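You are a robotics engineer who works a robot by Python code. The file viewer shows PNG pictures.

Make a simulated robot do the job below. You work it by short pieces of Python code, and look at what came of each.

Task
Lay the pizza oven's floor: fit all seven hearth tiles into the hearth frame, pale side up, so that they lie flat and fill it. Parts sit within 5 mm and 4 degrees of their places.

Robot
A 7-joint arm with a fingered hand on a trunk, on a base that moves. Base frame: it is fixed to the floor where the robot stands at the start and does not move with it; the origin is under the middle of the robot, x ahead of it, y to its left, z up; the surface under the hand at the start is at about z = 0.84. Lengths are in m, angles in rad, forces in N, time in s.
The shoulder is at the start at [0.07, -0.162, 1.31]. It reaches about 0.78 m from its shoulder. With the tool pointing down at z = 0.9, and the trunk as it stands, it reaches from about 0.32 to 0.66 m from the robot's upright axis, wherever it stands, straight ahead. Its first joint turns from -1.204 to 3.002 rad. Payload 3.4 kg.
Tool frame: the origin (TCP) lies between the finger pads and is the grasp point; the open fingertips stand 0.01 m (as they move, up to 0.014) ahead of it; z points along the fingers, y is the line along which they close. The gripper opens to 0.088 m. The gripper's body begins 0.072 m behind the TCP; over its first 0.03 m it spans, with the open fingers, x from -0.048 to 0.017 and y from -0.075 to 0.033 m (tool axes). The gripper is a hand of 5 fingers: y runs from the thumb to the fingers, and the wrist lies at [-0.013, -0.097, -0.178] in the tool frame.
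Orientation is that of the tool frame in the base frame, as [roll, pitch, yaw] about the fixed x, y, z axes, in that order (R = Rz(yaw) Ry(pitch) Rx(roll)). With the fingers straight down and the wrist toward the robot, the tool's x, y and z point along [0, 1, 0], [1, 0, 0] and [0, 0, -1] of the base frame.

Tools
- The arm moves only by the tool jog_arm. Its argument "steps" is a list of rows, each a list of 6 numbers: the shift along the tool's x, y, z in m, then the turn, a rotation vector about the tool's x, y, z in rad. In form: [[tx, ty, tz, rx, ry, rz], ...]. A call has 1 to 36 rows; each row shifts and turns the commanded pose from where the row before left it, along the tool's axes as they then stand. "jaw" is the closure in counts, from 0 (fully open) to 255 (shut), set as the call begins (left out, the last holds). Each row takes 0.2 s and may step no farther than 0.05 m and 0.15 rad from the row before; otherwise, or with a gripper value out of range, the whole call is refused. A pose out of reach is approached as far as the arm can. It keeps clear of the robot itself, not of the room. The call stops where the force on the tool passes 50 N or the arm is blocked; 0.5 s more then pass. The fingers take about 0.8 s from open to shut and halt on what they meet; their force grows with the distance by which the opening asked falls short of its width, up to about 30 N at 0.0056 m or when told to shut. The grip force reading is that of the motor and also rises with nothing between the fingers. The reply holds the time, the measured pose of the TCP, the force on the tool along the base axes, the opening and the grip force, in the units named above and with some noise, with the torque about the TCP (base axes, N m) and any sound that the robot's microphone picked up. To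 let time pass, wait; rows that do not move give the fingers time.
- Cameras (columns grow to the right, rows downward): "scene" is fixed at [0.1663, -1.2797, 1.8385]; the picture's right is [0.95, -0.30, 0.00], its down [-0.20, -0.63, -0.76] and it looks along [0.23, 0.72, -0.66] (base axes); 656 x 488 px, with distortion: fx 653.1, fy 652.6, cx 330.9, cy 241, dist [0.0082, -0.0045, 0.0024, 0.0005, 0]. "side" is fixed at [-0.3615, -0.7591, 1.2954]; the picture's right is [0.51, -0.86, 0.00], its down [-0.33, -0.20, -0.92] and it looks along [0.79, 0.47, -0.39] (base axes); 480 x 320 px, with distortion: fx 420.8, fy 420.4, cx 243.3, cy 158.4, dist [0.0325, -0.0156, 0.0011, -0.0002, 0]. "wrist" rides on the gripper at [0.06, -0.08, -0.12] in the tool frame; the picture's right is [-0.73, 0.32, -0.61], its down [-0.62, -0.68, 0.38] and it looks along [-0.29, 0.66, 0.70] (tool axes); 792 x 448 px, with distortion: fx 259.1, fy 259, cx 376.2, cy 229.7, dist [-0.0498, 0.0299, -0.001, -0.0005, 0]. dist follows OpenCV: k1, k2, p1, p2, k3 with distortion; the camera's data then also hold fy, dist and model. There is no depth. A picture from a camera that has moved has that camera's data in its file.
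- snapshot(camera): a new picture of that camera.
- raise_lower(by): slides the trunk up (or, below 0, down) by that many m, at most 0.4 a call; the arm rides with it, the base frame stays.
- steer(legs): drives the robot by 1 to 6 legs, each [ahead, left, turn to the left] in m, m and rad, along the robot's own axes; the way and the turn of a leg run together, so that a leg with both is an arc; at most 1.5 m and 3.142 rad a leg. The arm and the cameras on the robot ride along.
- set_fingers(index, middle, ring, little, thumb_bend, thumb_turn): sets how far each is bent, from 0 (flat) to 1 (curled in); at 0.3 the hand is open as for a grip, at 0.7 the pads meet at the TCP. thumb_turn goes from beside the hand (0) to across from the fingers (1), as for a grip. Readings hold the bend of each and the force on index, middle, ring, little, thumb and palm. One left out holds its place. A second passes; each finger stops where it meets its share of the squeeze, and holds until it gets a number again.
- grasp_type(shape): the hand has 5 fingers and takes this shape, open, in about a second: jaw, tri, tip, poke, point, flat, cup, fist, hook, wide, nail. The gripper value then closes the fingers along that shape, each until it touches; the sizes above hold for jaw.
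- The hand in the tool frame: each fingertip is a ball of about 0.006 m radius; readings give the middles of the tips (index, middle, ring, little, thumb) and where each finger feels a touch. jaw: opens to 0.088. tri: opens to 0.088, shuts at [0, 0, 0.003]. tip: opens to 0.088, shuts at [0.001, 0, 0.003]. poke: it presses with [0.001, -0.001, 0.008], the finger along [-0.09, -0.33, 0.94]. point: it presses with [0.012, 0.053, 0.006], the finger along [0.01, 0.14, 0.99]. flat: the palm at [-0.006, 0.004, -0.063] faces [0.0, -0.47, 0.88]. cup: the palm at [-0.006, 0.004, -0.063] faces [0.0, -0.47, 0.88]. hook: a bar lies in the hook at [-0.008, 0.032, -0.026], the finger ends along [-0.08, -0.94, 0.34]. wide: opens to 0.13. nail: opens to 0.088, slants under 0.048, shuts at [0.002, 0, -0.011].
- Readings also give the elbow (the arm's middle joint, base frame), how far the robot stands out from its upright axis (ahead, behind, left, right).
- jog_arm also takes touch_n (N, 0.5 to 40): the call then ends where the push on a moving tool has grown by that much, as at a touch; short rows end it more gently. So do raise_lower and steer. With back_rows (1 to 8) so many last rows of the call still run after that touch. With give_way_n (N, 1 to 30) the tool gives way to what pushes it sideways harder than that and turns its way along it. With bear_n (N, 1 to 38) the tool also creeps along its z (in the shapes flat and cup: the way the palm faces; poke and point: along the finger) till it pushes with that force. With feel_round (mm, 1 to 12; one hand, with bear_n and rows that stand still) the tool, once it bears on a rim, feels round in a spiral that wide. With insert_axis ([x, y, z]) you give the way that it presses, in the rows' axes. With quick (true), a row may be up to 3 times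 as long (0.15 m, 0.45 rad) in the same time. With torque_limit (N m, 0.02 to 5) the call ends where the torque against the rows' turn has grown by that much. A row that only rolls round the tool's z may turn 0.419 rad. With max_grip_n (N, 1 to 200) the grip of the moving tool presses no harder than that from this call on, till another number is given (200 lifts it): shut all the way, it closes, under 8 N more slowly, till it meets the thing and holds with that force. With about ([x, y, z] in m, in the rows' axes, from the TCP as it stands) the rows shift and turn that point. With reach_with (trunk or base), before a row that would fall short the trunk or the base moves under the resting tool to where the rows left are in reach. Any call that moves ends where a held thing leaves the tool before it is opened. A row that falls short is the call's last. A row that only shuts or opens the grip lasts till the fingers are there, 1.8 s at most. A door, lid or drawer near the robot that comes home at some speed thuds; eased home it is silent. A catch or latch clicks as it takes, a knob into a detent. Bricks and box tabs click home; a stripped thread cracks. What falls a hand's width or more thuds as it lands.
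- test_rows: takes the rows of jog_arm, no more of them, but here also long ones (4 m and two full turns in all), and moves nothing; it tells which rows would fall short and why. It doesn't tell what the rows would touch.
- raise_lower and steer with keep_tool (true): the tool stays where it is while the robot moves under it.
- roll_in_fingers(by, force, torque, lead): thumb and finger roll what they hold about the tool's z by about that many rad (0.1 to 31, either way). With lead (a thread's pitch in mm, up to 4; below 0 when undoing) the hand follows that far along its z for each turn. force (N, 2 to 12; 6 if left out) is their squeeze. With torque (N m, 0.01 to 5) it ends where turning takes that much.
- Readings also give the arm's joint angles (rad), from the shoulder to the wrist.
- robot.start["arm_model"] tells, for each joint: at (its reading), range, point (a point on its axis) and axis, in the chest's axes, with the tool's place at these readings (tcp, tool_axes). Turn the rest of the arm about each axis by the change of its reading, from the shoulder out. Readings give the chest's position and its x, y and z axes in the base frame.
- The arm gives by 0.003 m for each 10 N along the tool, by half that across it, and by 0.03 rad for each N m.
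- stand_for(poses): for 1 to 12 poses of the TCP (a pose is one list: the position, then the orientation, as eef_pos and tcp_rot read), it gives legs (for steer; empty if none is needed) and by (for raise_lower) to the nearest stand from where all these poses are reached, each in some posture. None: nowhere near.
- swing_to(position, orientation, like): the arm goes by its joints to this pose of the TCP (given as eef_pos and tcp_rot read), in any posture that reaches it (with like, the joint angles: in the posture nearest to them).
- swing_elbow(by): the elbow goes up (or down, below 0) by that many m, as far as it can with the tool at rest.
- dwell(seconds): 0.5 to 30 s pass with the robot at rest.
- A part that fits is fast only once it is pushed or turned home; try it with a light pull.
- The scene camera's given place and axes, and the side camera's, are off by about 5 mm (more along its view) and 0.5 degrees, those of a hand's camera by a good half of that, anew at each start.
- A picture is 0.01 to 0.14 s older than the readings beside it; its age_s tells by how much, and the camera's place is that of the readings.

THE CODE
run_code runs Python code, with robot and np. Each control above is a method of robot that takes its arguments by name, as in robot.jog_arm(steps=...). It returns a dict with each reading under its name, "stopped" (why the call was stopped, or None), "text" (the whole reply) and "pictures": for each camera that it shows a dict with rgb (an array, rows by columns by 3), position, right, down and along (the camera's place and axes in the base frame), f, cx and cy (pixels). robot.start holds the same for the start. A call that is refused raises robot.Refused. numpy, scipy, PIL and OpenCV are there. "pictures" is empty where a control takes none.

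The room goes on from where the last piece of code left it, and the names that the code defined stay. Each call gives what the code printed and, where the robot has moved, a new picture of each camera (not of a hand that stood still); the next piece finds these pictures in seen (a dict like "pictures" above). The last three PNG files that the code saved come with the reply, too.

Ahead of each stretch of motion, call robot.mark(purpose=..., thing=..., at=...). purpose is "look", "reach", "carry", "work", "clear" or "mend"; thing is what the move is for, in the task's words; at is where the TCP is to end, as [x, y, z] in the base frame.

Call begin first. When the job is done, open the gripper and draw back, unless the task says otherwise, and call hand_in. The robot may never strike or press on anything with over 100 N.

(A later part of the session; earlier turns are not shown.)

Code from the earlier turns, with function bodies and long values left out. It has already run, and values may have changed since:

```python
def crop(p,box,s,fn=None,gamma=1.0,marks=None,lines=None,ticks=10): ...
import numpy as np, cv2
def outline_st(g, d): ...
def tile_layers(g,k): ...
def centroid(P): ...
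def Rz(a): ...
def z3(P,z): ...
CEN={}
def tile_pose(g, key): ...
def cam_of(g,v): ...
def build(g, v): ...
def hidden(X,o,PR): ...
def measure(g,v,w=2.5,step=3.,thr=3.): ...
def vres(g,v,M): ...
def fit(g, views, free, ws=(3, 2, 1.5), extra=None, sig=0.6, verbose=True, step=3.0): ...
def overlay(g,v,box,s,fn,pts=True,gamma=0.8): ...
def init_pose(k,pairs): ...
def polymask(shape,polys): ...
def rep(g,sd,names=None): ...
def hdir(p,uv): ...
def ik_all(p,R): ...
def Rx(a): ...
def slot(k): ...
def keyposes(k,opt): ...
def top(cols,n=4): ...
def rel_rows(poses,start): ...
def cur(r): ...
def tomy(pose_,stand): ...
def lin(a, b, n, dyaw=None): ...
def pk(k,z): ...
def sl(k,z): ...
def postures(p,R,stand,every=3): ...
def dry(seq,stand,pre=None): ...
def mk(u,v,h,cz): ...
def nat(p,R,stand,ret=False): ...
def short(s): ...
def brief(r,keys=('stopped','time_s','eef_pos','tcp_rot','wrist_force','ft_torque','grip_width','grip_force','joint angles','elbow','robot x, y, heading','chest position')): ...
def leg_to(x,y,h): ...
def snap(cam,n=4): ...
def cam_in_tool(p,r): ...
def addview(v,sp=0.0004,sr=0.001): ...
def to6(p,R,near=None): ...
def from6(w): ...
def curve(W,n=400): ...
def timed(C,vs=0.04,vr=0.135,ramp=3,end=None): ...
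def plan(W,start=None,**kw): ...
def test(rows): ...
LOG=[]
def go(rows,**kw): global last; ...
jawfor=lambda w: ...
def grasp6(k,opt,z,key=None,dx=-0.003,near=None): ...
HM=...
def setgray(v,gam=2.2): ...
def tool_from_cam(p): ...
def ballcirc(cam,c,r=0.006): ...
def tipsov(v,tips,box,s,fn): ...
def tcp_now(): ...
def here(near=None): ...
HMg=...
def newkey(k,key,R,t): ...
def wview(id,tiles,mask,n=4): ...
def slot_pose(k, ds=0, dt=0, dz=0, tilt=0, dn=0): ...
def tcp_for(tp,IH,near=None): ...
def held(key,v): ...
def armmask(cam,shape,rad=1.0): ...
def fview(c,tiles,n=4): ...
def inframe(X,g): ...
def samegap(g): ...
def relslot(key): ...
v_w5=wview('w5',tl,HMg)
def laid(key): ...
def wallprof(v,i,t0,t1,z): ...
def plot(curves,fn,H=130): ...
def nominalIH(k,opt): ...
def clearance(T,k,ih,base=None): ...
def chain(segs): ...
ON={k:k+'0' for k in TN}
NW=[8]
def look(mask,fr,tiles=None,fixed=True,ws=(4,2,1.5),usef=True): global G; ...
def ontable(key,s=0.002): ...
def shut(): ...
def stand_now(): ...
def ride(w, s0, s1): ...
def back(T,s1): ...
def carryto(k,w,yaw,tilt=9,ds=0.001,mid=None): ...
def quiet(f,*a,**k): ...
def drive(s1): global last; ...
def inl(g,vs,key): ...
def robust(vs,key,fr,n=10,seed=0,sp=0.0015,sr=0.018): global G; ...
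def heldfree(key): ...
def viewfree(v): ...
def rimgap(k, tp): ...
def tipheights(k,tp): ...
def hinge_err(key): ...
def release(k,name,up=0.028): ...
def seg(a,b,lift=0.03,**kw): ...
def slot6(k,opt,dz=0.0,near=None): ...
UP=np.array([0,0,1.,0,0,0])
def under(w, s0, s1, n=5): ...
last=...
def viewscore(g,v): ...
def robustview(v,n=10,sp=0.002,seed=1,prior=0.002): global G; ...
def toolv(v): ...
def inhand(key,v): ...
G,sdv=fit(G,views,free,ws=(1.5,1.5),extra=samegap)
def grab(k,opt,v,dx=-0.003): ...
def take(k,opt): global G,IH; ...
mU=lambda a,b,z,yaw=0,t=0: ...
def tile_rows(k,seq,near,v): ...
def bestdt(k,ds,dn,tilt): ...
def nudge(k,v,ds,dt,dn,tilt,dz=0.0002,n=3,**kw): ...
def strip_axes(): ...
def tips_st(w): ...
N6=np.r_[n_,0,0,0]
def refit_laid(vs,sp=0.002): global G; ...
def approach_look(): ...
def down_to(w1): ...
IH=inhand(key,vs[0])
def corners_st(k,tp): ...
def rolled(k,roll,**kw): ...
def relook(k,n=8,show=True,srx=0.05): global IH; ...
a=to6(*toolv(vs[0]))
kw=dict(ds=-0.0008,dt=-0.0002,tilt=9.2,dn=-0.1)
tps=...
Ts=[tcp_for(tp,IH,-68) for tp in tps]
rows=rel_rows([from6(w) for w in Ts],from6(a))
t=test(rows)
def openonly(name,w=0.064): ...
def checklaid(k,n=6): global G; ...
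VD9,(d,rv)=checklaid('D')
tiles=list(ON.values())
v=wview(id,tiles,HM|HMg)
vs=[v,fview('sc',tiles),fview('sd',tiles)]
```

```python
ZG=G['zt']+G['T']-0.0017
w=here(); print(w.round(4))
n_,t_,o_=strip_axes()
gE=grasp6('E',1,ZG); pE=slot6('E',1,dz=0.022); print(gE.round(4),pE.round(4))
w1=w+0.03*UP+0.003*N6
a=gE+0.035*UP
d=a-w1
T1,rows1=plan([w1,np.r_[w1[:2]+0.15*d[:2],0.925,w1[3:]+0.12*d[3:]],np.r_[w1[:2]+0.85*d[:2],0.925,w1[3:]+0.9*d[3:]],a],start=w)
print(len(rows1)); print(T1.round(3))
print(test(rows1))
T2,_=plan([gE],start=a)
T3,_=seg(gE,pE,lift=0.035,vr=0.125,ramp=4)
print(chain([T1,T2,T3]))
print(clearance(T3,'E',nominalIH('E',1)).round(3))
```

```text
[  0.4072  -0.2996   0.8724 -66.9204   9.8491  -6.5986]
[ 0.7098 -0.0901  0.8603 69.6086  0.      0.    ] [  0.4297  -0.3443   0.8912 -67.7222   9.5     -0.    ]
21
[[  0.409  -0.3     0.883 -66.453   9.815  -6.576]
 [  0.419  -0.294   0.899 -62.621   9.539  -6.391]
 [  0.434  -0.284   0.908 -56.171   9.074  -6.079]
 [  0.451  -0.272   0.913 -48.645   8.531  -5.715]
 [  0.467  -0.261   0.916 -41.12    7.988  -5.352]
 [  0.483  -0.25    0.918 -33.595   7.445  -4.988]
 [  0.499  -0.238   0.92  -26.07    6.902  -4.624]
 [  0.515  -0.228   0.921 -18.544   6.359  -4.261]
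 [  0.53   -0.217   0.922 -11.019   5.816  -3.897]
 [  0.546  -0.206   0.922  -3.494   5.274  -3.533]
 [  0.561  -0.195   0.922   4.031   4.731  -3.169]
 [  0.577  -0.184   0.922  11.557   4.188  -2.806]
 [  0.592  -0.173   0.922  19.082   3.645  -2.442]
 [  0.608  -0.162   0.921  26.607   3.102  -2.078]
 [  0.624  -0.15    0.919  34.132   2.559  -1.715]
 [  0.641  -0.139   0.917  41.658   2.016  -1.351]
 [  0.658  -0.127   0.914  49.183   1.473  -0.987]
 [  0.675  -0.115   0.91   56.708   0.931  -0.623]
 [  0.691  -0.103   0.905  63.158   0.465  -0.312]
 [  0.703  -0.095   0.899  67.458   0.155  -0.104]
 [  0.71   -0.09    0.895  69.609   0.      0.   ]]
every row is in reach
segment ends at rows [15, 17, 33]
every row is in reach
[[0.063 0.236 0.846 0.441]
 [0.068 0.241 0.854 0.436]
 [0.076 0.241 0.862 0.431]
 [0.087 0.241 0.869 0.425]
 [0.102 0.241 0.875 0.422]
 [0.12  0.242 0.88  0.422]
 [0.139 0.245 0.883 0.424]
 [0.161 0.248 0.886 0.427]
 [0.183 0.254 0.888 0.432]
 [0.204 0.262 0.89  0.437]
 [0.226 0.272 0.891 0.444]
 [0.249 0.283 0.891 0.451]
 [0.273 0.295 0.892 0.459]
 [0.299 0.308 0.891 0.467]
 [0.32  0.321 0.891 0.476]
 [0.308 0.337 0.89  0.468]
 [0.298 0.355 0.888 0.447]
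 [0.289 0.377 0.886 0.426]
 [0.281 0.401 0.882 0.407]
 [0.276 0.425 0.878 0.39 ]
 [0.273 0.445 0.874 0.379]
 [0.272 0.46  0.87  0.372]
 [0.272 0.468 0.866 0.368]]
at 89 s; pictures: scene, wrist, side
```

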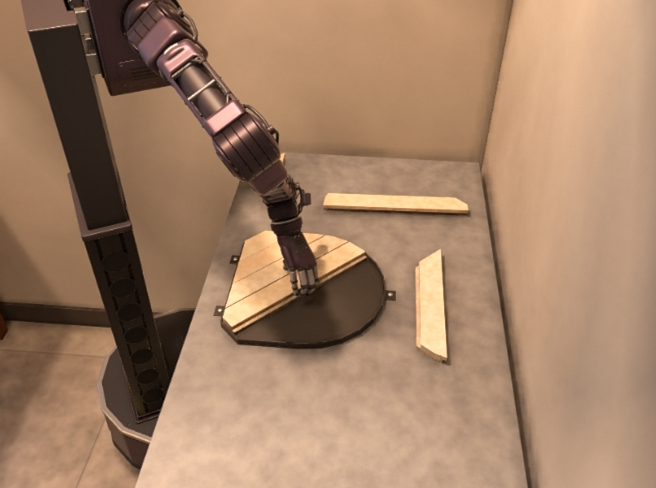

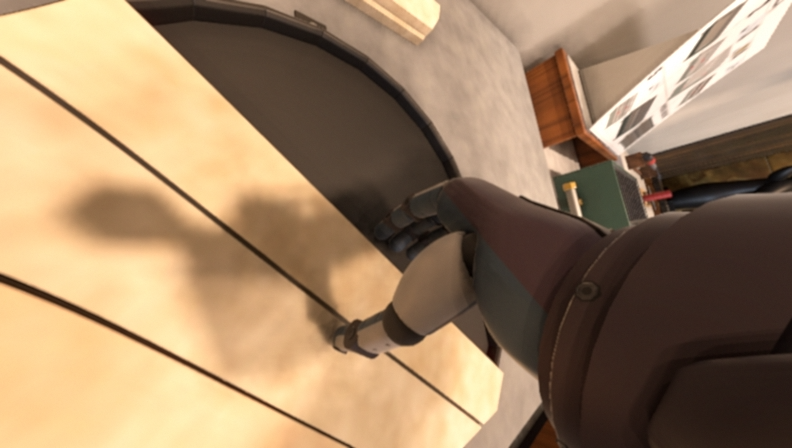

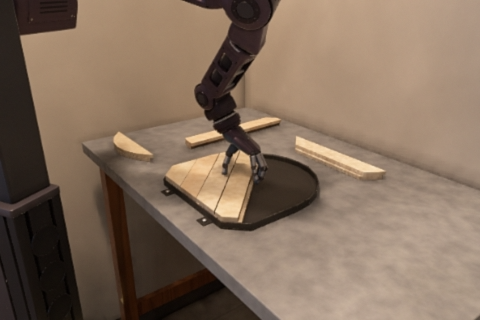

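```python
w=here(); w1=w+0.028*UP+0.003*N6
robot.mark(purpose='clear',thing='fourth hearth tile',at=[float(x) for x in w1[:3]])
T,rows=plan([w1],start=w,vs=0.016,ramp=1,end=1); go(rows)
w=here(); d=a-w
T1,rows1=plan([np.r_[w[:2]+0.15*d[:2],0.922,w[3:]+0.12*d[3:]],np.r_[w[:2]+0.85*d[:2],0.922,w[3:]+0.9*d[3:]],a],start=w)
robot.mark(purpose='reach',thing='fifth hearth tile',at=[float(x) for x in gE[:3]])
go(rows1,jaw=jawfor(0.066))
v=approach_look()
print((to6(*toolv(v))-a).round(4))
```

```text
stopped None | time_s 89.8 | eef_pos [0.4095, -0.3014, 0.9009] | tcp_rot [-2.971, 0.115, 0.412] | wrist_force [-0.3, -0.6, -0.6] | ft_torque [0.02, 0.01, -0.05] | grip_width 0.0642 | grip_force 0.1 | joint angles [0.782, 1.422, -1.81, 2.112, 0.48, -1.251, 2.416] | elbow [0.2999, -0.3901, 1.2812] | robot x, y, heading [0.1333, 0.0567, 0.105] | chest position [0.1346, 0.057, 1.3395]
stopped None | time_s 95.9 | eef_pos [0.7122, -0.0916, 0.894] | tcp_rot [-3.139, -0.001, 2.786] | wrist_force [-0.1, 0.5, -0.4] | ft_torque [-0.01, 0.0, 0.04] | grip_width 0.0659 | grip_force 0.0 | joint angles [0.972, 0.63, -1.356, 0.831, 1.995, -0.836, -1.297] | elbow [0.4579, -0.2314, 1.1882] | robot x, y, heading [0.1333, 0.0567, 0.105] | chest position [0.1364, 0.0564, 1.3321]
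scores [319, 319, 319, 319, 319, 319, 319, 276, 189, 162] view [0.2, -0.4, 0.6, -0.5, -1.6, -1.1]
[ 0.0026 -0.002  -0.0011  0.0473  0.3316  0.0922]
at 96 s; pictures: scene, wrist, side, a.png
```

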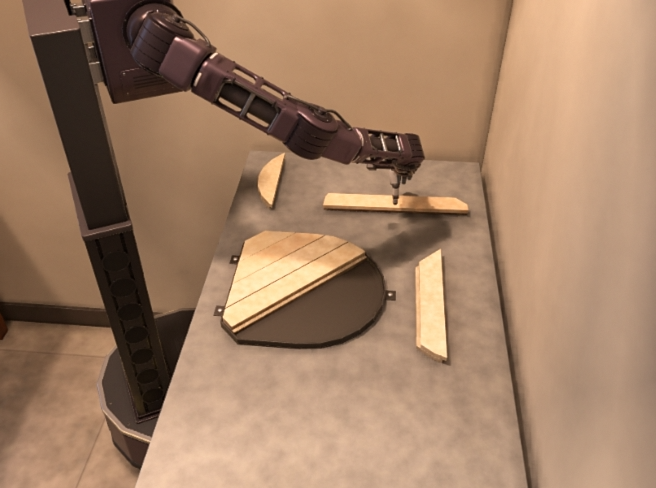

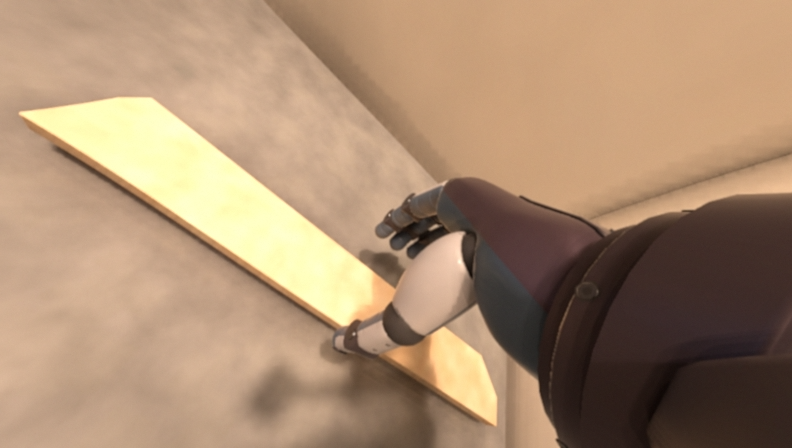

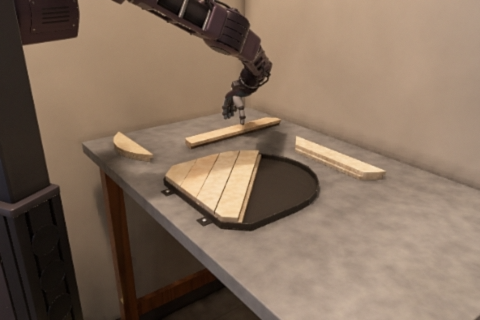

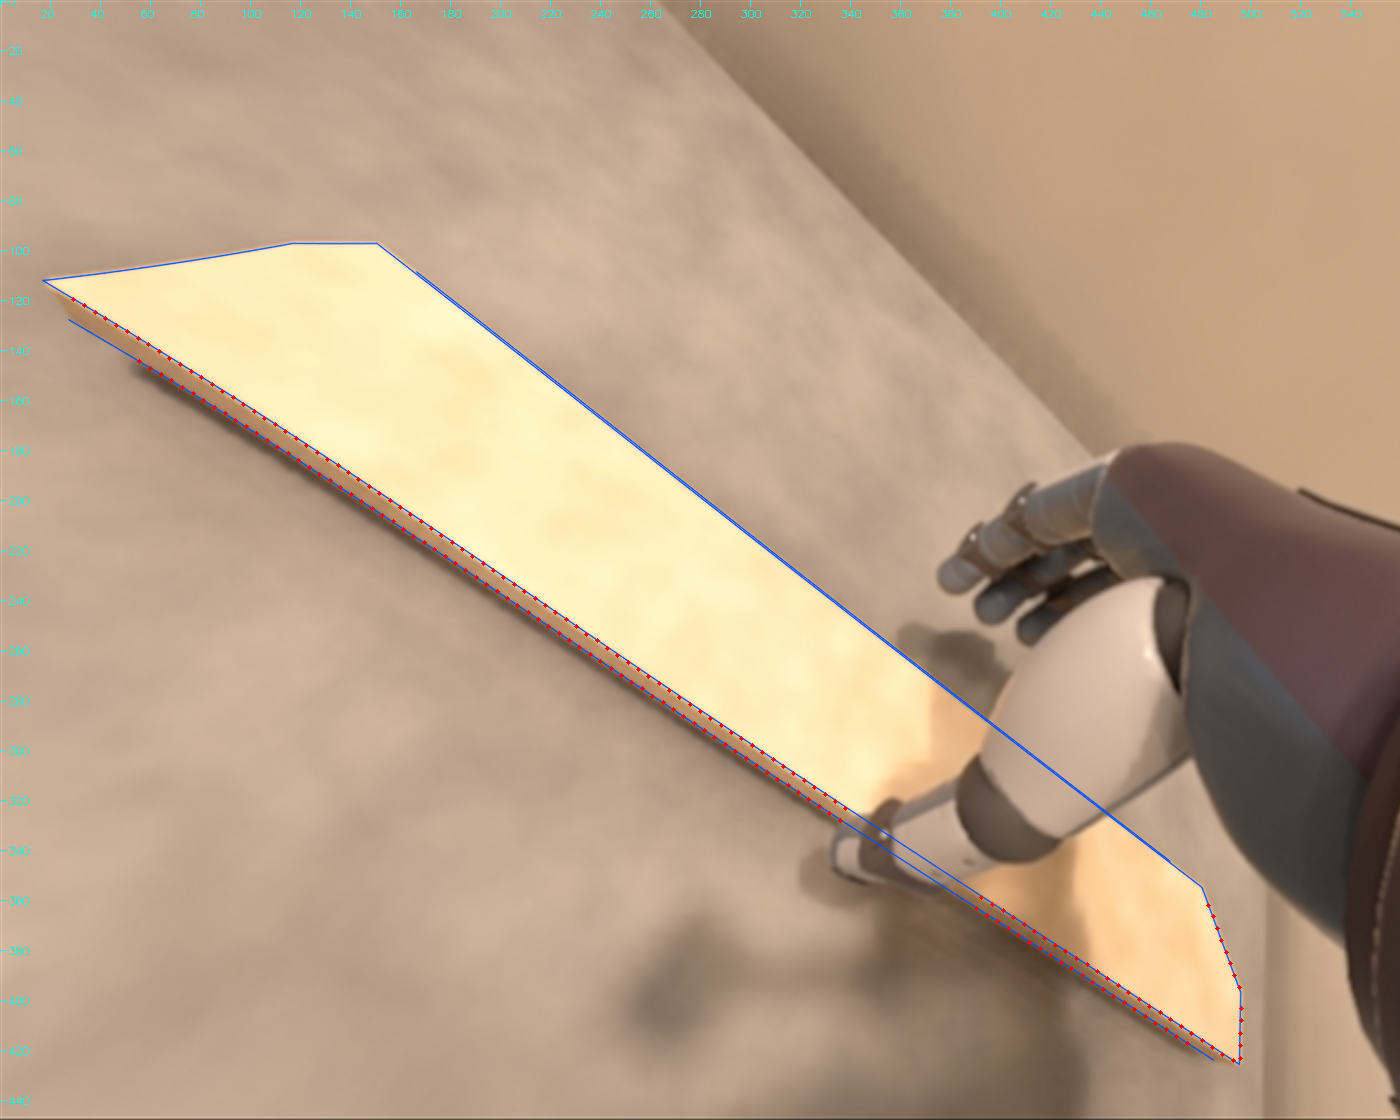

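```python
e=grab('E',1,v,dx=-0.003)
```

```text
to go [-0.0021  0.0034 -0.0339 -0.0473 -0.3316 -0.0922]
stopped None | time_s 97.2 | eef_pos [0.7108, -0.0885, 0.8586] | tcp_rot [-3.137, -0.001, 2.786] | wrist_force [-0.4, 0.2, 0.5] | ft_torque [-0.02, -0.02, -0.03] | grip_width 0.0659 | grip_force 0.2 | joint angles [0.927, 0.56, -1.316, 0.707, 2.011, -0.84, -1.393] | elbow [0.4599, -0.2089, 1.1669] | robot x, y, heading [0.1333, 0.0567, 0.105] | chest position [0.1355, 0.0588, 1.3253]
scores [436, 436, 436, 436, 436, 306] view [0.8, 0.4, -0.6, -1.2, -1.4, -2.1]
error mm (tool axes) [ 0.9 -0.7 -0.2] [0.05 0.42 0.14] [0.0, 0.1, 0.0, 0.0, 0.0, 0.0]
at 97 s; pictures: scene, wrist, side
```

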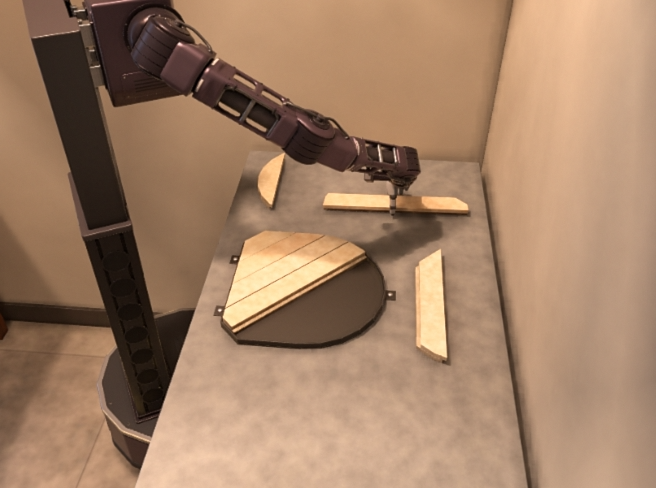

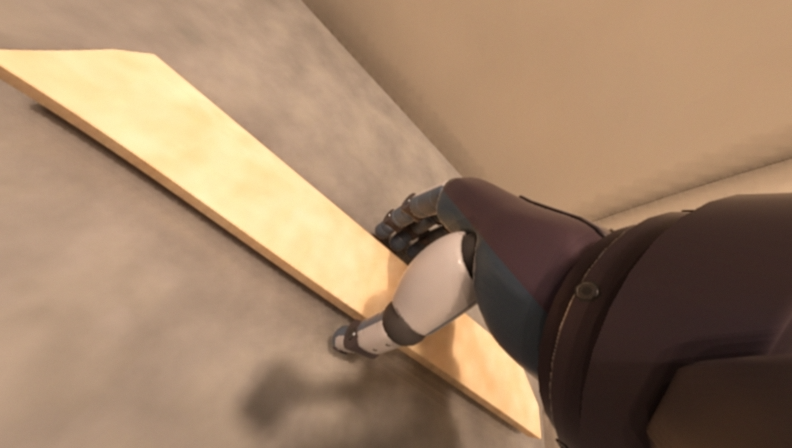

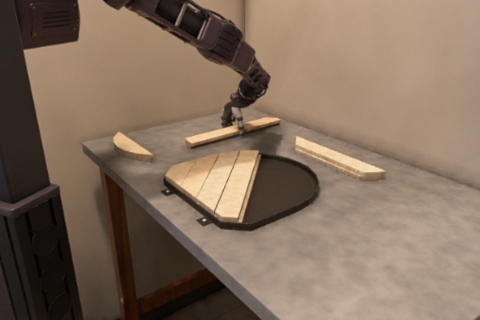

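```python
shut(); v=take('E',1); overlay(G,v,(0,0,560,448),2.5,'a.png',gamma=0.7)
for tl in (9.5,10.5,11,11.5): print(tl,tipheights('E',slot_pose('E',tilt=tl)),rimgap('E',slot_pose('E',tilt=tl,ds=-0.0005)))
```

```text
stopped None | time_s 98.6 | eef_pos [0.7112, -0.0881, 0.8604] | tcp_rot [-3.139, -0.001, 2.786] | wrist_force [1.1, 0.5, 1.2] | ft_torque [0.04, 0.01, 0.02] | grip_width 0.0489 | grip_force 15.3 | joint angles [0.927, 0.56, -1.314, 0.707, 2.012, -0.84, -1.393] | elbow [0.4599, -0.2089, 1.1669] | robot x, y, heading [0.1333, 0.0567, 0.105] | chest position [0.1354, 0.0591, 1.3253]
[1.7, 0.6, 0.0, 0.1, 0.4, 0.0] [[0.005, 0.0278, 0.0041], [-0.0087, 0.03, 0.0025], [-0.0229, 0.028, 0.0003], [-0.036, 0.0253, -0.0101], [0.0001, -0.0333, 0.0019]] [[0.0079, 0.0287, 0.0092], [-0.01, 0.0303, 0.0086], None, None, None]
scores [446, 446, 446, 446, 446, 253] view [-0.3, -0.8, -0.0, -2.1, -2.4, -1.1]
w34 531 mad 0.25; 
in hand [-0.004   0.0033  0.0203] [-0.05 -0.31 -0.03]
9.5 [-11.5 -10.3  -7.8   2.9   1.1] {7: np.float64(1.5), 8: np.float64(1.9), 9: np.float64(5.6), 15: np.float64(1.8), 16: np.float64(1.1)}
10.5 [-11.5 -10.3  -7.8   2.9   2.1] {6: np.float64(6.0), 7: np.float64(1.4), 8: np.float64(1.9), 9: np.float64(5.7), 15: np.float64(1.8), 16: np.float64(1.0)}
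11 [-11.5 -10.4  -7.8   2.9   2.6] {6: np.float64(5.9), 7: np.float64(1.4), 8: np.float64(1.9), 9: np.float64(5.7), 15: np.float64(1.8), 16: np.float64(0.9)}
11.5 [-11.5 -10.4  -7.8   2.9   3.2] {6: np.float64(5.8), 7: np.float64(1.4), 8: np.float64(1.9), 9: np.float64(5.7), 15: np.float64(1.8), 16: np.float64(0.8)}
at 99 s; pictures: scene, wrist, side, a.png
```

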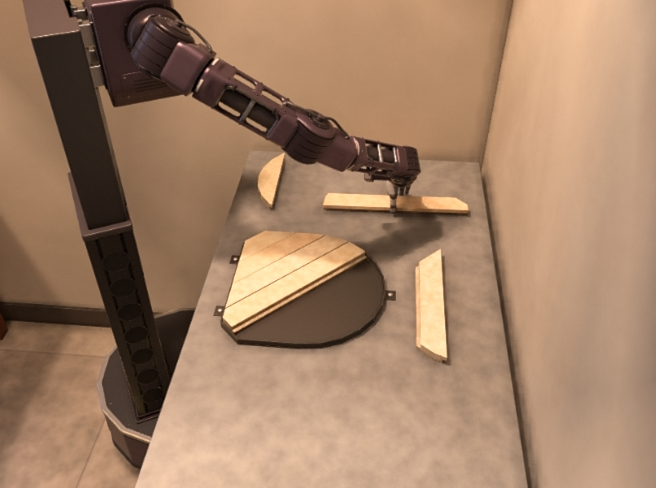

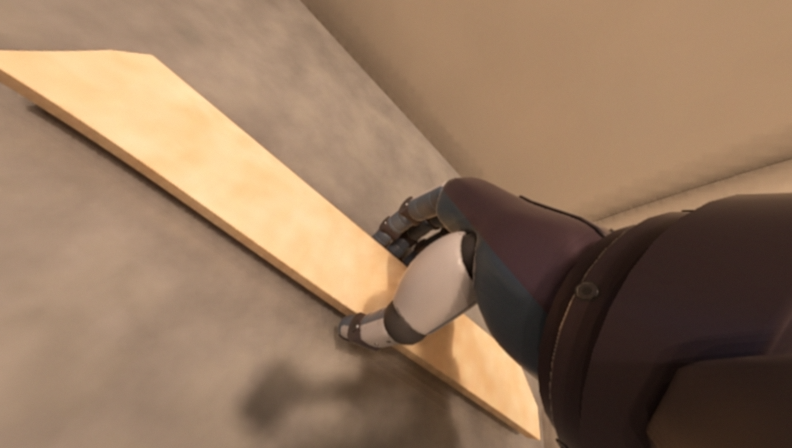

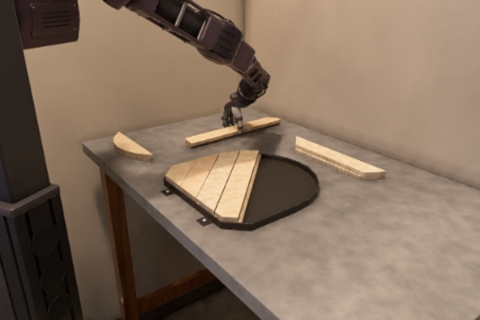

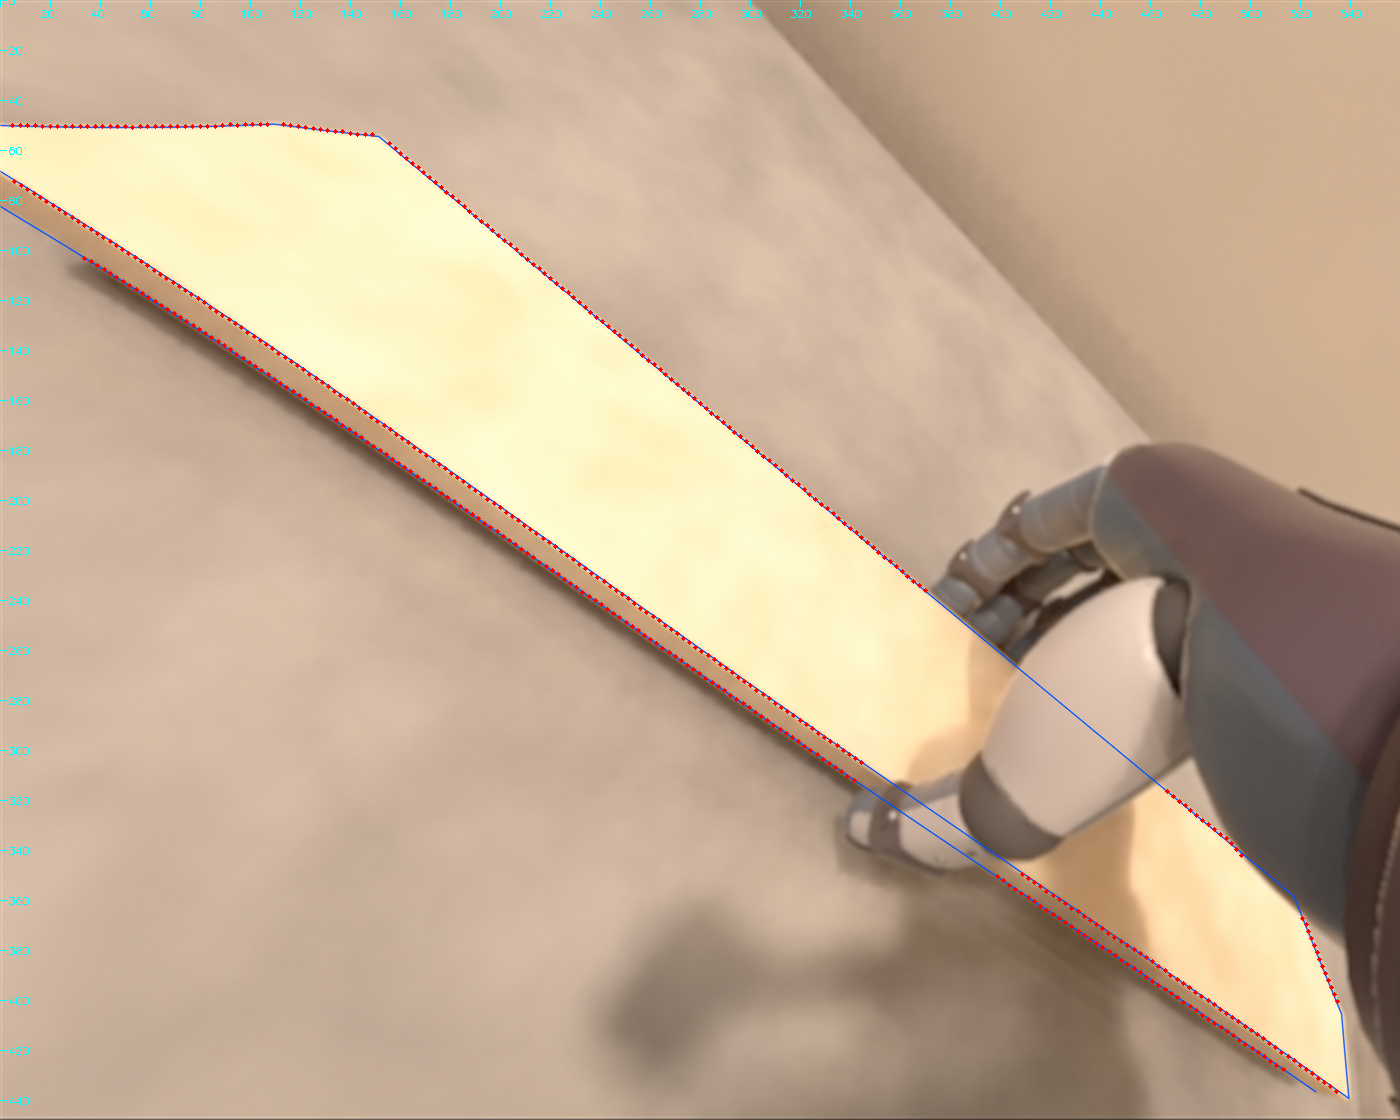

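```python
for L in LOG:
    if L.get('grip_force',0)>5: print(L['time_s'],L['grip_width'],L['grip_force'],L['finger forces'],np.array(L['fingertips'])[[0,1,2,4]][:,1:].tolist(),L['touch'])
r=robot.snapshot(camera='side'); print(r['text'])
(Pt,_),(Pb,_)=tile_layers(G,'E'); print(Pt[:,0].min()-CEN['E'][0],Pt[:,0].max()-CEN['E'][0],Pb[:,0].min()-CEN['E'][0],Pb[:,0].max()-CEN['E'][0],G['hl'])
```

```text
8.9 0.0414 29.8 [15.4, 8.0, 3.3, 0.0, 26.8, 0.0] [[0.0264, 0.0031], [0.0284, 0.0031], [0.0279, 0.0004], [-0.0307, 0.0031]] [[0.0037, 0.024, 0.0032], [-0.01, 0.0242, 0.0026], [-0.0237, 0.0236, 0.0], None, [0.0004, -0.027, 0.0031]]
12.4 0.0359 30.1 [15.9, 9.7, 3.8, 0.1, 29.6, 0.1] [[0.0274, 0.0031], [0.0266, 0.0031], [0.0279, 0.0004], [-0.0307, 0.0031]] [[0.0058, 0.0236, 0.0036], [-0.0094, 0.0237, 0.003], [-0.0231, 0.0244, 0.0002], None, [0.0, -0.0265, 0.0026]]
14.5 0.0359 30.0 [17.0, 9.8, 3.9, 0.0, 30.2, 0.0] [[0.0274, 0.0031], [0.0266, 0.0031], [0.0279, 0.0004], [-0.0307, 0.0031]] [[0.0064, 0.0242, 0.0035], [-0.0087, 0.0237, 0.0031], [-0.0227, 0.0239, -0.0004], None, [0.0003, -0.0271, 0.0029]]
15.9 0.0355 29.9 [16.2, 10.3, 3.7, 0.1, 29.9, 0.0] [[0.0274, 0.0031], [0.0266, 0.0031], [0.0269, -0.0005], [-0.0307, 0.0031]] [[0.0064, 0.0243, 0.0035], [-0.0081, 0.0239, 0.004], [-0.0236, 0.0243, 0.0001], None, [0.0003, -0.0263, 0.0034]]
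24.4 0.0423 29.8 [10.3, 5.1, 3.9, 0.0, 19.2, 0.0] [[0.026, 0.0027], [0.0262, 0.0043], [0.0263, 0.0008], [-0.0312, 0.0028]] [[0.0045, 0.0228, 0.0028], [-0.0098, 0.0231, 0.0026], [-0.023, 0.0219, 0.0013], None, [0.0006, -0.0269, 0.0019]]
25.7 0.034 30.3 [16.6, 8.8, 4.2, 0.0, 29.5, 0.0] [[0.0259, 0.003], [0.0255, 0.0045], [0.0247, 0.0], [-0.0303, 0.0036]] [[0.0031, 0.0228, 0.003], [-0.0108, 0.0223, 0.0051], [-0.023, 0.0218, 0.0], None, [0.0018, -0.027, 0.0025]]
32.9 0.0331 30.1 [16.4, 8.1, 4.1, 0.0, 28.1, 0.0] [[0.0262, 0.0028], [0.0259, 0.0047], [0.0259, -0.0005], [-0.0302, 0.003]] [[0.0036, 0.0235, 0.0034], [-0.009, 0.0216, 0.0042], [-0.0227, 0.0218, 0.0003], None, [0.001, -0.027, 0.0034]]
35.8 0.0331 30.1 [16.2, 8.5, 4.6, 0.1, 28.6, 0.0] [[0.0262, 0.0028], [0.0262, 0.0026], [0.0259, -0.0005], [-0.0302, 0.003]] [[0.0045, 0.0231, 0.0033], [-0.0088, 0.0217, 0.0026], [-0.0234, 0.0217, 0.0005], None, [0.0003, -0.027, 0.0025]]
55.0 0.0361 29.5 [15.2, 9.0, 4.3, 0.0, 32.1, 0.0] [[0.0267, 0.0032], [0.0269, 0.0029], [0.0277, -0.0001], [-0.0292, 0.0028]] [[0.0059, 0.024, 0.0032], [-0.0087, 0.0237, 0.0025], [-0.0229, 0.0238, 0.0002], None, [0.0014, -0.0262, 0.0024]]
60.2 0.0342 29.6 [15.2, 9.0, 4.5, 0.0, 29.5, 0.0] [[0.0267, 0.0032], [0.0269, 0.0029], [0.0267, 0.0], [-0.0292, 0.0028]] [[0.006, 0.0236, 0.0026], [-0.009, 0.0241, 0.0024], [-0.0231, 0.024, -0.0002], None, [0.0012, -0.025, 0.0034]]
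63.2 0.0342 30.2 [17.2, 9.5, 4.1, 0.0, 30.1, 0.0] [[0.0267, 0.0032], [0.0269, 0.0029], [0.0272, 0.0001], [-0.0291, 0.0034]] [[0.006, 0.0239, 0.0032], [-0.0094, 0.0242, 0.0028], [-0.0231, 0.0252, 0.0013], None, [-0.0003, -0.0253, 0.002]]
64.0 0.0342 30.1 [18.2, 9.2, 4.4, 0.0, 30.8, 0.1] [[0.0267, 0.0032], [0.0269, 0.0029], [0.0272, 0.0001], [-0.0291, 0.0034]] [[0.0045, 0.0237, 0.0037], [-0.0088, 0.0243, 0.0032], [-0.0237, 0.0237, 0.001], None, [-0.0001, -0.026, 0.0021]]
75.0 0.0414 30.0 [12.5, 7.2, 2.9, 0.0, 22.6, 0.0] [[0.0256, 0.0042], [0.0275, 0.0042], [0.0271, -0.0003], [-0.0287, 0.0028]] [[0.005, 0.0228, 0.0038], [-0.0088, 0.0229, 0.0039], [-0.0231, 0.0234, 0.0001], None, [0.0003, -0.0259, 0.0035]]
77.8 0.0329 30.1 [16.0, 10.0, 4.5, 0.0, 30.7, 0.0] [[0.026, 0.0028], [0.0268, 0.0033], [0.0262, -0.0004], [-0.0305, 0.0028]] [[0.0035, 0.0231, 0.0035], [-0.0094, 0.0235, 0.0043], [-0.0227, 0.0228, 0.0013], None, [-0.001, -0.0264, 0.0038]]
83.9 0.0329 29.9 [16.3, 10.8, 5.6, 0.0, 28.5, 0.0] [[0.0272, 0.0041], [0.027, 0.004], [0.0236, -0.0007], [-0.0301, 0.0032]] [[0.006, 0.0229, 0.0028], [-0.0079, 0.0239, 0.004], [-0.0244, 0.0239, 0.0055], None, [0.0016, -0.0262, 0.0023]]
85.7 0.0329 30.1 [16.2, 10.7, 6.2, 0.1, 28.6, 0.1] [[0.0272, 0.0041], [0.027, 0.004], [0.0238, 0.0005], [-0.0301, 0.0032]] [[0.0062, 0.0241, 0.0033], [-0.008, 0.0245, 0.0046], [-0.0239, 0.0242, 0.0041], None, [0.0, -0.0262, 0.0028]]
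87.6 0.0329 29.2 [16.5, 10.8, 5.9, 0.0, 28.7, 0.0] [[0.0272, 0.0041], [0.027, 0.004], [0.0238, 0.0005], [-0.0293, 0.003]] [[0.006, 0.0238, 0.0033], [-0.0079, 0.0244, 0.0039], [-0.024, 0.0238, 0.0053], None, [0.0008, -0.026, 0.0035]]
98.6 0.0489 15.3 [1.7, 0.6, 0.0, 0.1, 0.4, 0.0] [[0.0278, 0.0041], [0.03, 0.0025], [0.028, 0.0003], [-0.0333, 0.0019]] [[0.0079, 0.0287, 0.0092], [-0.01, 0.0303, 0.0086], None, None, None]
taken
-0.029468903123546525 0.01939840367199471 -0.02203067778755505 0.02683662900798619 0.011684294677732842
at 99 s; pictures: none, as the robot has not moved
```

```python
go([[0]*6]); print(last['finger forces'],last['fingertips'],last['touch'],last['mean force'])
```

```text
stopped None | time_s 99.5 | eef_pos [0.7097, -0.0881, 0.8593] | tcp_rot [3.141, -0.001, 2.789] | wrist_force [-0.8, 0.6, -0.3] | ft_torque [0.08, -0.04, 0.15] | grip_width 0.0388 | grip_force 29.8 | joint angles [0.927, 0.56, -1.312, 0.705, 2.014, -0.845, -1.4] | elbow [0.4599, -0.2089, 1.1669] | robot x, y, heading [0.1332, 0.0567, 0.105] | chest position [0.1352, 0.0589, 1.3253]
[16.0, 9.9, 3.6, 0.1, 29.1, 0.0] [[0.0048, 0.0292, 0.0045], [-0.01, 0.0312, 0.0033], [-0.0226, 0.0269, -0.0001], [-0.0353, 0.0236, -0.0103], [-0.0001, -0.0293, 0.0033]] [[0.0087, 0.0302, 0.0104], [-0.0126, 0.0298, 0.0111], [-0.0231, 0.0226, -0.0005], None, [0.0001, -0.0265, 0.0032]] [-0.72, 0.79, 0.81]
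at 99 s; pictures: scene, wrist, side
```

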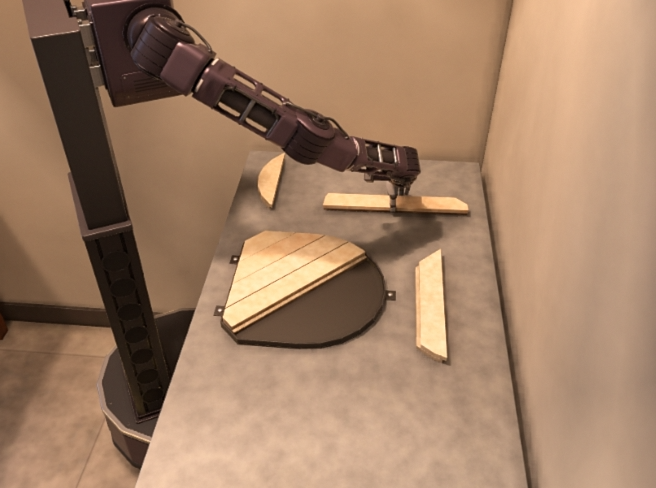

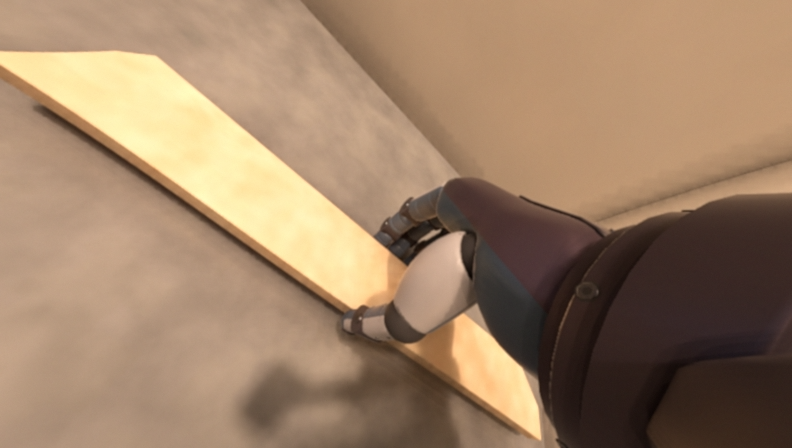

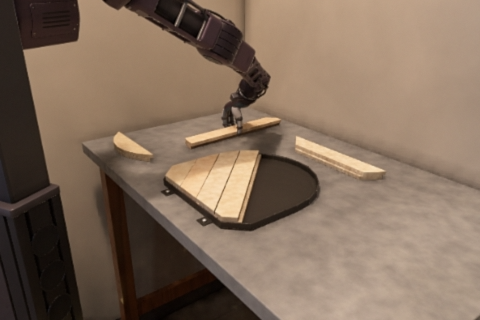

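```python
v=take('E',1); wv=to6(*toolv(v)); print(wv.round(4),here().round(4)); 
Rt,tt=tile_pose(G,'E1'); print(tt,tile_pose(G,'E0')[1],np.degrees(G['E1n']-G['E0n']))
def tipdepth(w):
    P,R=from6(w); X=np.array([[0.005,0.029,0.004],[-0.009,0.029,0.003],[-0.023,0.028,0.0],[-0.036,0.025,-0.0102],[0,-0.030,0.003]])@R.T+P
    return ((G['zt']+G['T']-X[:,2])*1000).round(1)
print('now',tipdepth(wv))
for ry in(-4,4):
    g=grasp6('E',1,G['zt']+G['T']-0.0008,key='E1',dx=-0.003); g[5]=ry; print(ry,tipdepth(g))
```

```text
scores [445, 445, 445, 445, 445, 187] view [0.2, -1.0, 0.5, -1.6, -1.7, -1.3]
w35 518 mad 0.23; 
in hand [-0.0043  0.0041  0.0204] [-0.16 -0.27 -0.29]
[ 0.709  -0.0896  0.8609 69.8609  0.2664  0.1641] [ 0.7091 -0.0896  0.861  69.8593  0.1631  0.1752]
[ 0.71442766 -0.08737715  0.84047567] [ 0.71436769 -0.08647255  0.84047567] -0.03383895730966629
now [ 5.2  4.2  1.3 -8.9  3.9]
-4 [  5.1   3.2  -0.8 -11.9   3.8]
4 [ 4.4  4.4  2.4 -6.9  3.8]
at 99 s; pictures: none, as the robot has not moved
```

```python
g=grasp6('E',1,G['zt']+G['T']-0.0001,key='E1',dx=-0.003); g[5]=4.5; print(tipdepth(g),(g-wv).round(4))
robot.mark(purpose='mend',thing='fifth hearth tile',at=[float(x) for x in g[:3]])
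rows=[[0]*6]+rel_rows([from6(wv+(g-wv)*t) for t in (0.5,1)],from6(wv))
go(rows,jaw=jawfor(0.060)); print(last['finger forces'],last['fingertips'])
id='w%d'%NW[0]; NW[0]+=1
v2=wview(id,list(ON.values()),HMg|HM,n=3); v2['close']=True; v2['use']=v_w5['use']; robustview(v2,n=6)
w2=to6(*toolv(v2)); print((w2-g).round(4),tipdepth(w2),tipdepth(here()))
```

```text
[ 3.7  3.8  1.9 -7.2  3.1] [ 0.0008 -0.0014  0.001  -0.2862 -0.2664  4.3359]
stopped None | time_s 101.1 | eef_pos [0.7113, -0.0904, 0.8587] | tcp_rot [3.131, -0.074, 2.781] | wrist_force [-0.3, -0.4, 0.4] | ft_torque [-0.02, -0.02, 0.02] | grip_width 0.0616 | grip_force 0.1 | joint angles [0.949, 0.471, -1.271, 0.487, 2.068, -0.976, -1.492] | elbow [0.4723, -0.1839, 1.1642] | robot x, y, heading [0.1333, 0.0567, 0.105] | chest position [0.1359, 0.0593, 1.3253]
[0.0, 0.0, 0.0, 0.0, 0.1, 0.0] [[0.0053, 0.0355, 0.0042], [-0.0096, 0.0359, 0.0036], [-0.0233, 0.0355, -0.0002], [-0.0357, 0.0378, -0.0105], [-0.0001, -0.0374, 0.0018]]
scores [413, 413, 413, 413, 413, 413] view [1.3, 0.4, -1.7, -2.1, -1.3, -2.3]
[ 0.001   0.0001 -0.0008 -0.212  -0.2384 -0.2629] [ 4.4  4.5  2.5 -6.7  4. ] [ 5.9  5.9  4.  -5.2  5.7]
at 101 s; pictures: scene, wrist, side
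```

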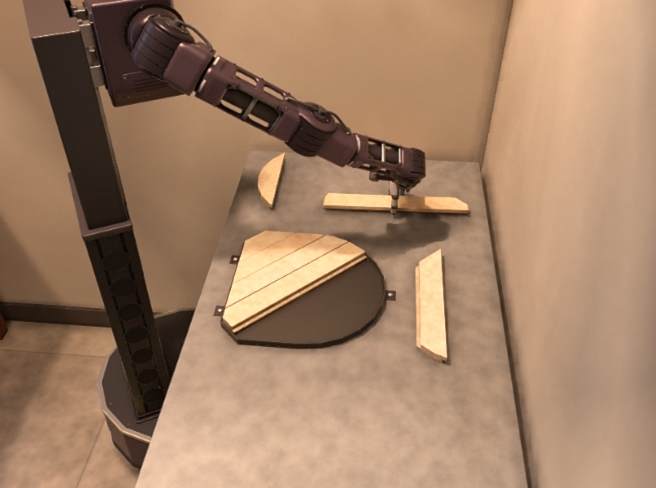

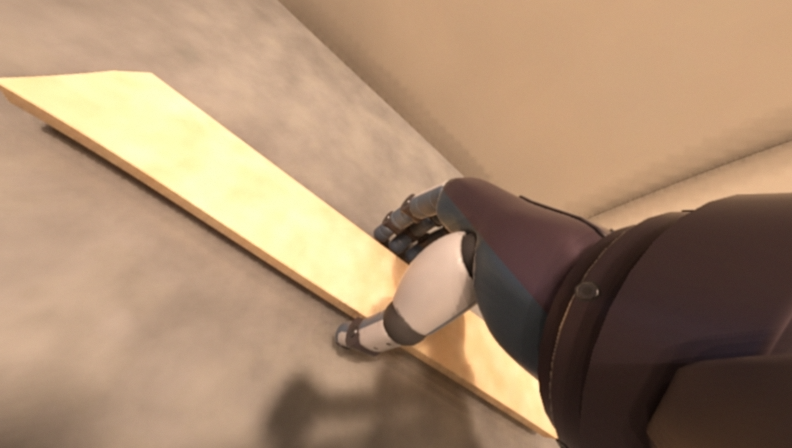

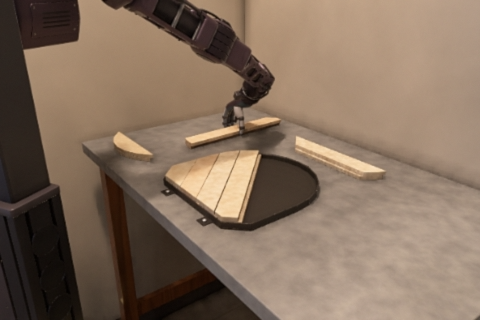

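```python
g2=w2.copy(); g2[:3]=g[:3]+[0,0,0.0002]
go(rel_rows([from6(g2)],from6(w2)))
id='w%d'%NW[0]; NW[0]+=1
v2=wview(id,list(ON.values()),HMg|HM,n=3); v2['close']=True; v2['use']=v_w5['use']; robustview(v2,n=6)
w2=to6(*toolv(v2)); td=tipdepth(w2); print((w2-g).round(4),td)
if td[0]<4.1 and td[2]>1.0:
    robot.mark(purpose='reach',thing='fifth hearth tile',at=[float(x) for x in g[:3]])
    go([[0]*6,[0]*6],jaw=255); print(last['finger forces'],last['fingertips'],last['touch'])
```

```text
stopped None | time_s 101.5 | eef_pos [0.7114, -0.0892, 0.862] | tcp_rot [3.133, -0.072, 2.781] | wrist_force [-0.3, 0.0, -0.6] | ft_torque [0.01, -0.02, -0.01] | grip_width 0.0616 | grip_force 0.0 | joint angles [0.949, 0.483, -1.276, 0.515, 2.061, -0.967, -1.473] | elbow [0.4689, -0.1891, 1.1636] | robot x, y, heading [0.1333, 0.0567, 0.105] | chest position [0.1355, 0.0587, 1.3253]
scores [410, 410, 410, 410, 410, 410] view [-0.7, 0.7, -0.6, -3.1, -1.3, 0.0]
[ 0.0004 -0.      0.0006 -0.2428 -0.2215 -0.2798] [ 3.   3.1  1.1 -8.1  2.6]
stopped None | time_s 102.8 | eef_pos [0.7106, -0.0905, 0.8603] | tcp_rot [3.132, -0.073, 2.783] | wrist_force [1.1, -1.6, -0.9] | ft_torque [-0.03, 0.04, 0.07] | grip_width 0.0383 | grip_force 30.2 | joint angles [0.949, 0.483, -1.276, 0.513, 2.061, -0.969, -1.477] | elbow [0.4689, -0.1891, 1.1636] | robot x, y, heading [0.1333, 0.0567, 0.105] | chest position [0.1356, 0.0586, 1.3253]
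[15.3, 8.5, 4.0, 0.0, 28.5, 0.0] [[0.0059, 0.0281, 0.0024], [-0.0081, 0.0285, 0.0026], [-0.0228, 0.0293, 0.0003], [-0.0368, 0.0246, -0.0101], [0.0, -0.0271, 0.0032]] [[0.0048, 0.0245, 0.0029], [-0.0097, 0.0252, 0.0035], [-0.0231, 0.0255, -0.0007], None, [-0.0001, -0.024, 0.0031]]
at 103 s; pictures: scene, wrist, side
```

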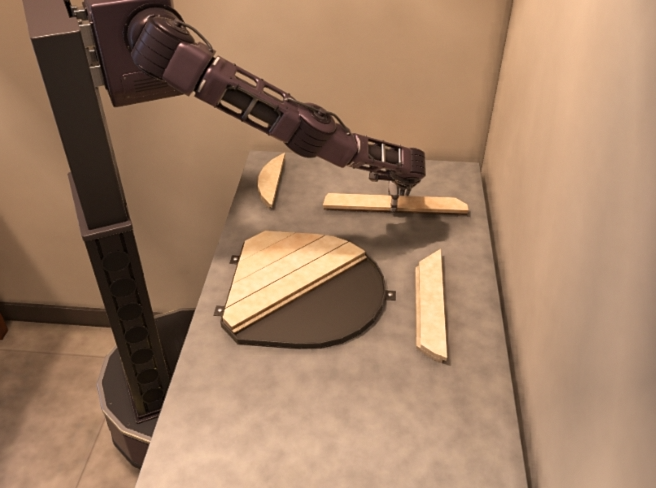

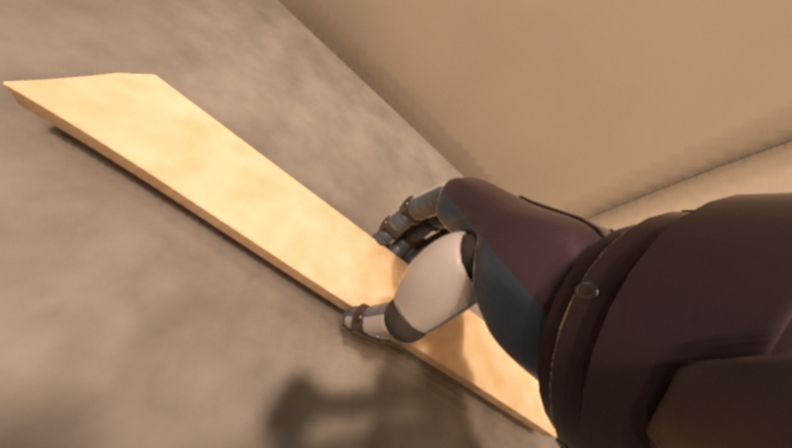

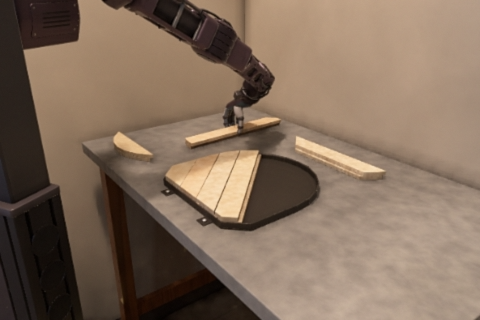

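```python
v=take('E',1); wv=to6(*toolv(v)); print(wv.round(4),tipdepth(wv))
for tl in (8.5,9.5,10.5): print(tl,tipheights('E',slot_pose('E',tilt=tl)),rimgap('E',slot_pose('E',tilt=tl,ds=-0.0005)))
w=here(); tg=tcp_for(slot_pose('E',dz=0.028,tilt=9.5),IH,-68); d=tg-w; print(tg.round(4))
T,rows=plan([w+0.03*UP,np.r_[w[:2]+0.12*d[:2],0.925,w[3:]+0.08*d[3:]],np.r_[w[:2]+0.85*d[:2],0.925,w[3:]+0.92*d[3:]],tg],start=w,vr=0.12,ramp=4)
print(len(rows),test(rows)); print(np.c_[T,clearance(T,'E',IH)].round(3))
T2,_=plan([tcp_for(slot_pose('E',dz=-0.003,tilt=9.5),IH,-68)],start=tg); print(chain([T,T2]))
```

```text
scores [409, 409, 409, 409, 409, 227] view [0.1, -0.7, -1.1, -1.9, -1.5, -1.7]
w38 488 mad 0.22; 
in hand [-0.0044  0.0058  0.0215] [-4.15  0.27  0.16]
[ 0.7102 -0.091   0.8622 69.3967 -0.2621  4.155 ] [ 3.3  3.3  1.3 -7.9  2.9]
8.5 [-7.4 -8.6 -7.5  2.4 -0.7] {7: np.float64(1.6), 8: np.float64(2.0), 9: np.float64(5.6), 15: np.float64(1.8), 16: np.float64(1.2)}
9.5 [-7.3 -8.6 -7.5  2.5  0.3] {7: np.float64(1.5), 8: np.float64(1.9), 9: np.float64(5.6), 15: np.float64(1.8), 16: np.float64(1.1)}
10.5 [-7.3 -8.6 -7.5  2.6  1.3] {6: np.float64(6.0), 7: np.float64(1.4), 8: np.float64(1.9), 9: np.float64(5.7), 15: np.float64(1.8), 16: np.float64(1.0)}
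[  0.4293  -0.3439   0.8993 -68.2243   9.246    4.0914]
24 every row is in reach
[[  0.71   -0.091   0.87   69.203  -0.349   4.173   0.06    0.227   0.848   0.445]
 [  0.705  -0.096   0.886  67.1    -0.202   4.172   0.064   0.239   0.864   0.441]
 [  0.694  -0.105   0.897  62.538   0.116   4.169   0.071   0.239   0.875   0.435]
 [  0.681  -0.117   0.905  56.456   0.541   4.165   0.081   0.239   0.883   0.429]
 [  0.667  -0.13    0.91   49.614   1.018   4.161   0.094   0.238   0.887   0.426]
 [  0.654  -0.142   0.913  42.772   1.496   4.157   0.11    0.239   0.89    0.425]
 [  0.641  -0.153   0.916  35.93    1.974   4.153   0.128   0.24    0.893   0.426]
 [  0.628  -0.165   0.917  29.087   2.452   4.149   0.147   0.242   0.894   0.429]
 [  0.615  -0.177   0.919  22.245   2.929   4.145   0.169   0.246   0.895   0.433]
 [  0.602  -0.188   0.92   15.403   3.407   4.141   0.189   0.252   0.896   0.439]
 [  0.59   -0.199   0.921   8.561   3.885   4.137   0.208   0.26    0.897   0.445]
 [  0.577  -0.211   0.921   1.718   4.363   4.133   0.23    0.269   0.897   0.453]
 [  0.564  -0.222   0.922  -5.124   4.84    4.129   0.253   0.279   0.897   0.46 ]
 [  0.551  -0.234   0.922 -11.966   5.318   4.125   0.277   0.291   0.897   0.468]
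 [  0.538  -0.246   0.921 -18.808   5.796   4.121   0.301   0.304   0.896   0.476]
 [  0.525  -0.258   0.921 -25.65    6.273   4.117   0.313   0.317   0.895   0.484]
 [  0.512  -0.27    0.92  -32.493   6.751   4.113   0.302   0.332   0.894   0.464]
 [  0.498  -0.282   0.918 -39.335   7.229   4.109   0.293   0.351   0.893   0.443]
 [  0.484  -0.295   0.916 -46.177   7.707   4.104   0.285   0.372   0.89    0.423]
 [  0.469  -0.308   0.914 -53.019   8.184   4.1     0.278   0.397   0.887   0.404]
 [  0.455  -0.321   0.91  -59.101   8.609   4.097   0.274   0.422   0.884   0.389]
 [  0.443  -0.331   0.906 -63.663   8.928   4.094   0.272   0.443   0.879   0.378]
 [  0.435  -0.339   0.902 -66.704   9.14    4.092   0.272   0.459   0.875   0.371]
 [  0.429  -0.344   0.899 -68.224   9.246   4.091   0.272   0.468   0.872   0.368]]
segment ends at rows [24, 27]
every row is in reach
at 103 s; pictures: scene, wrist, side
```

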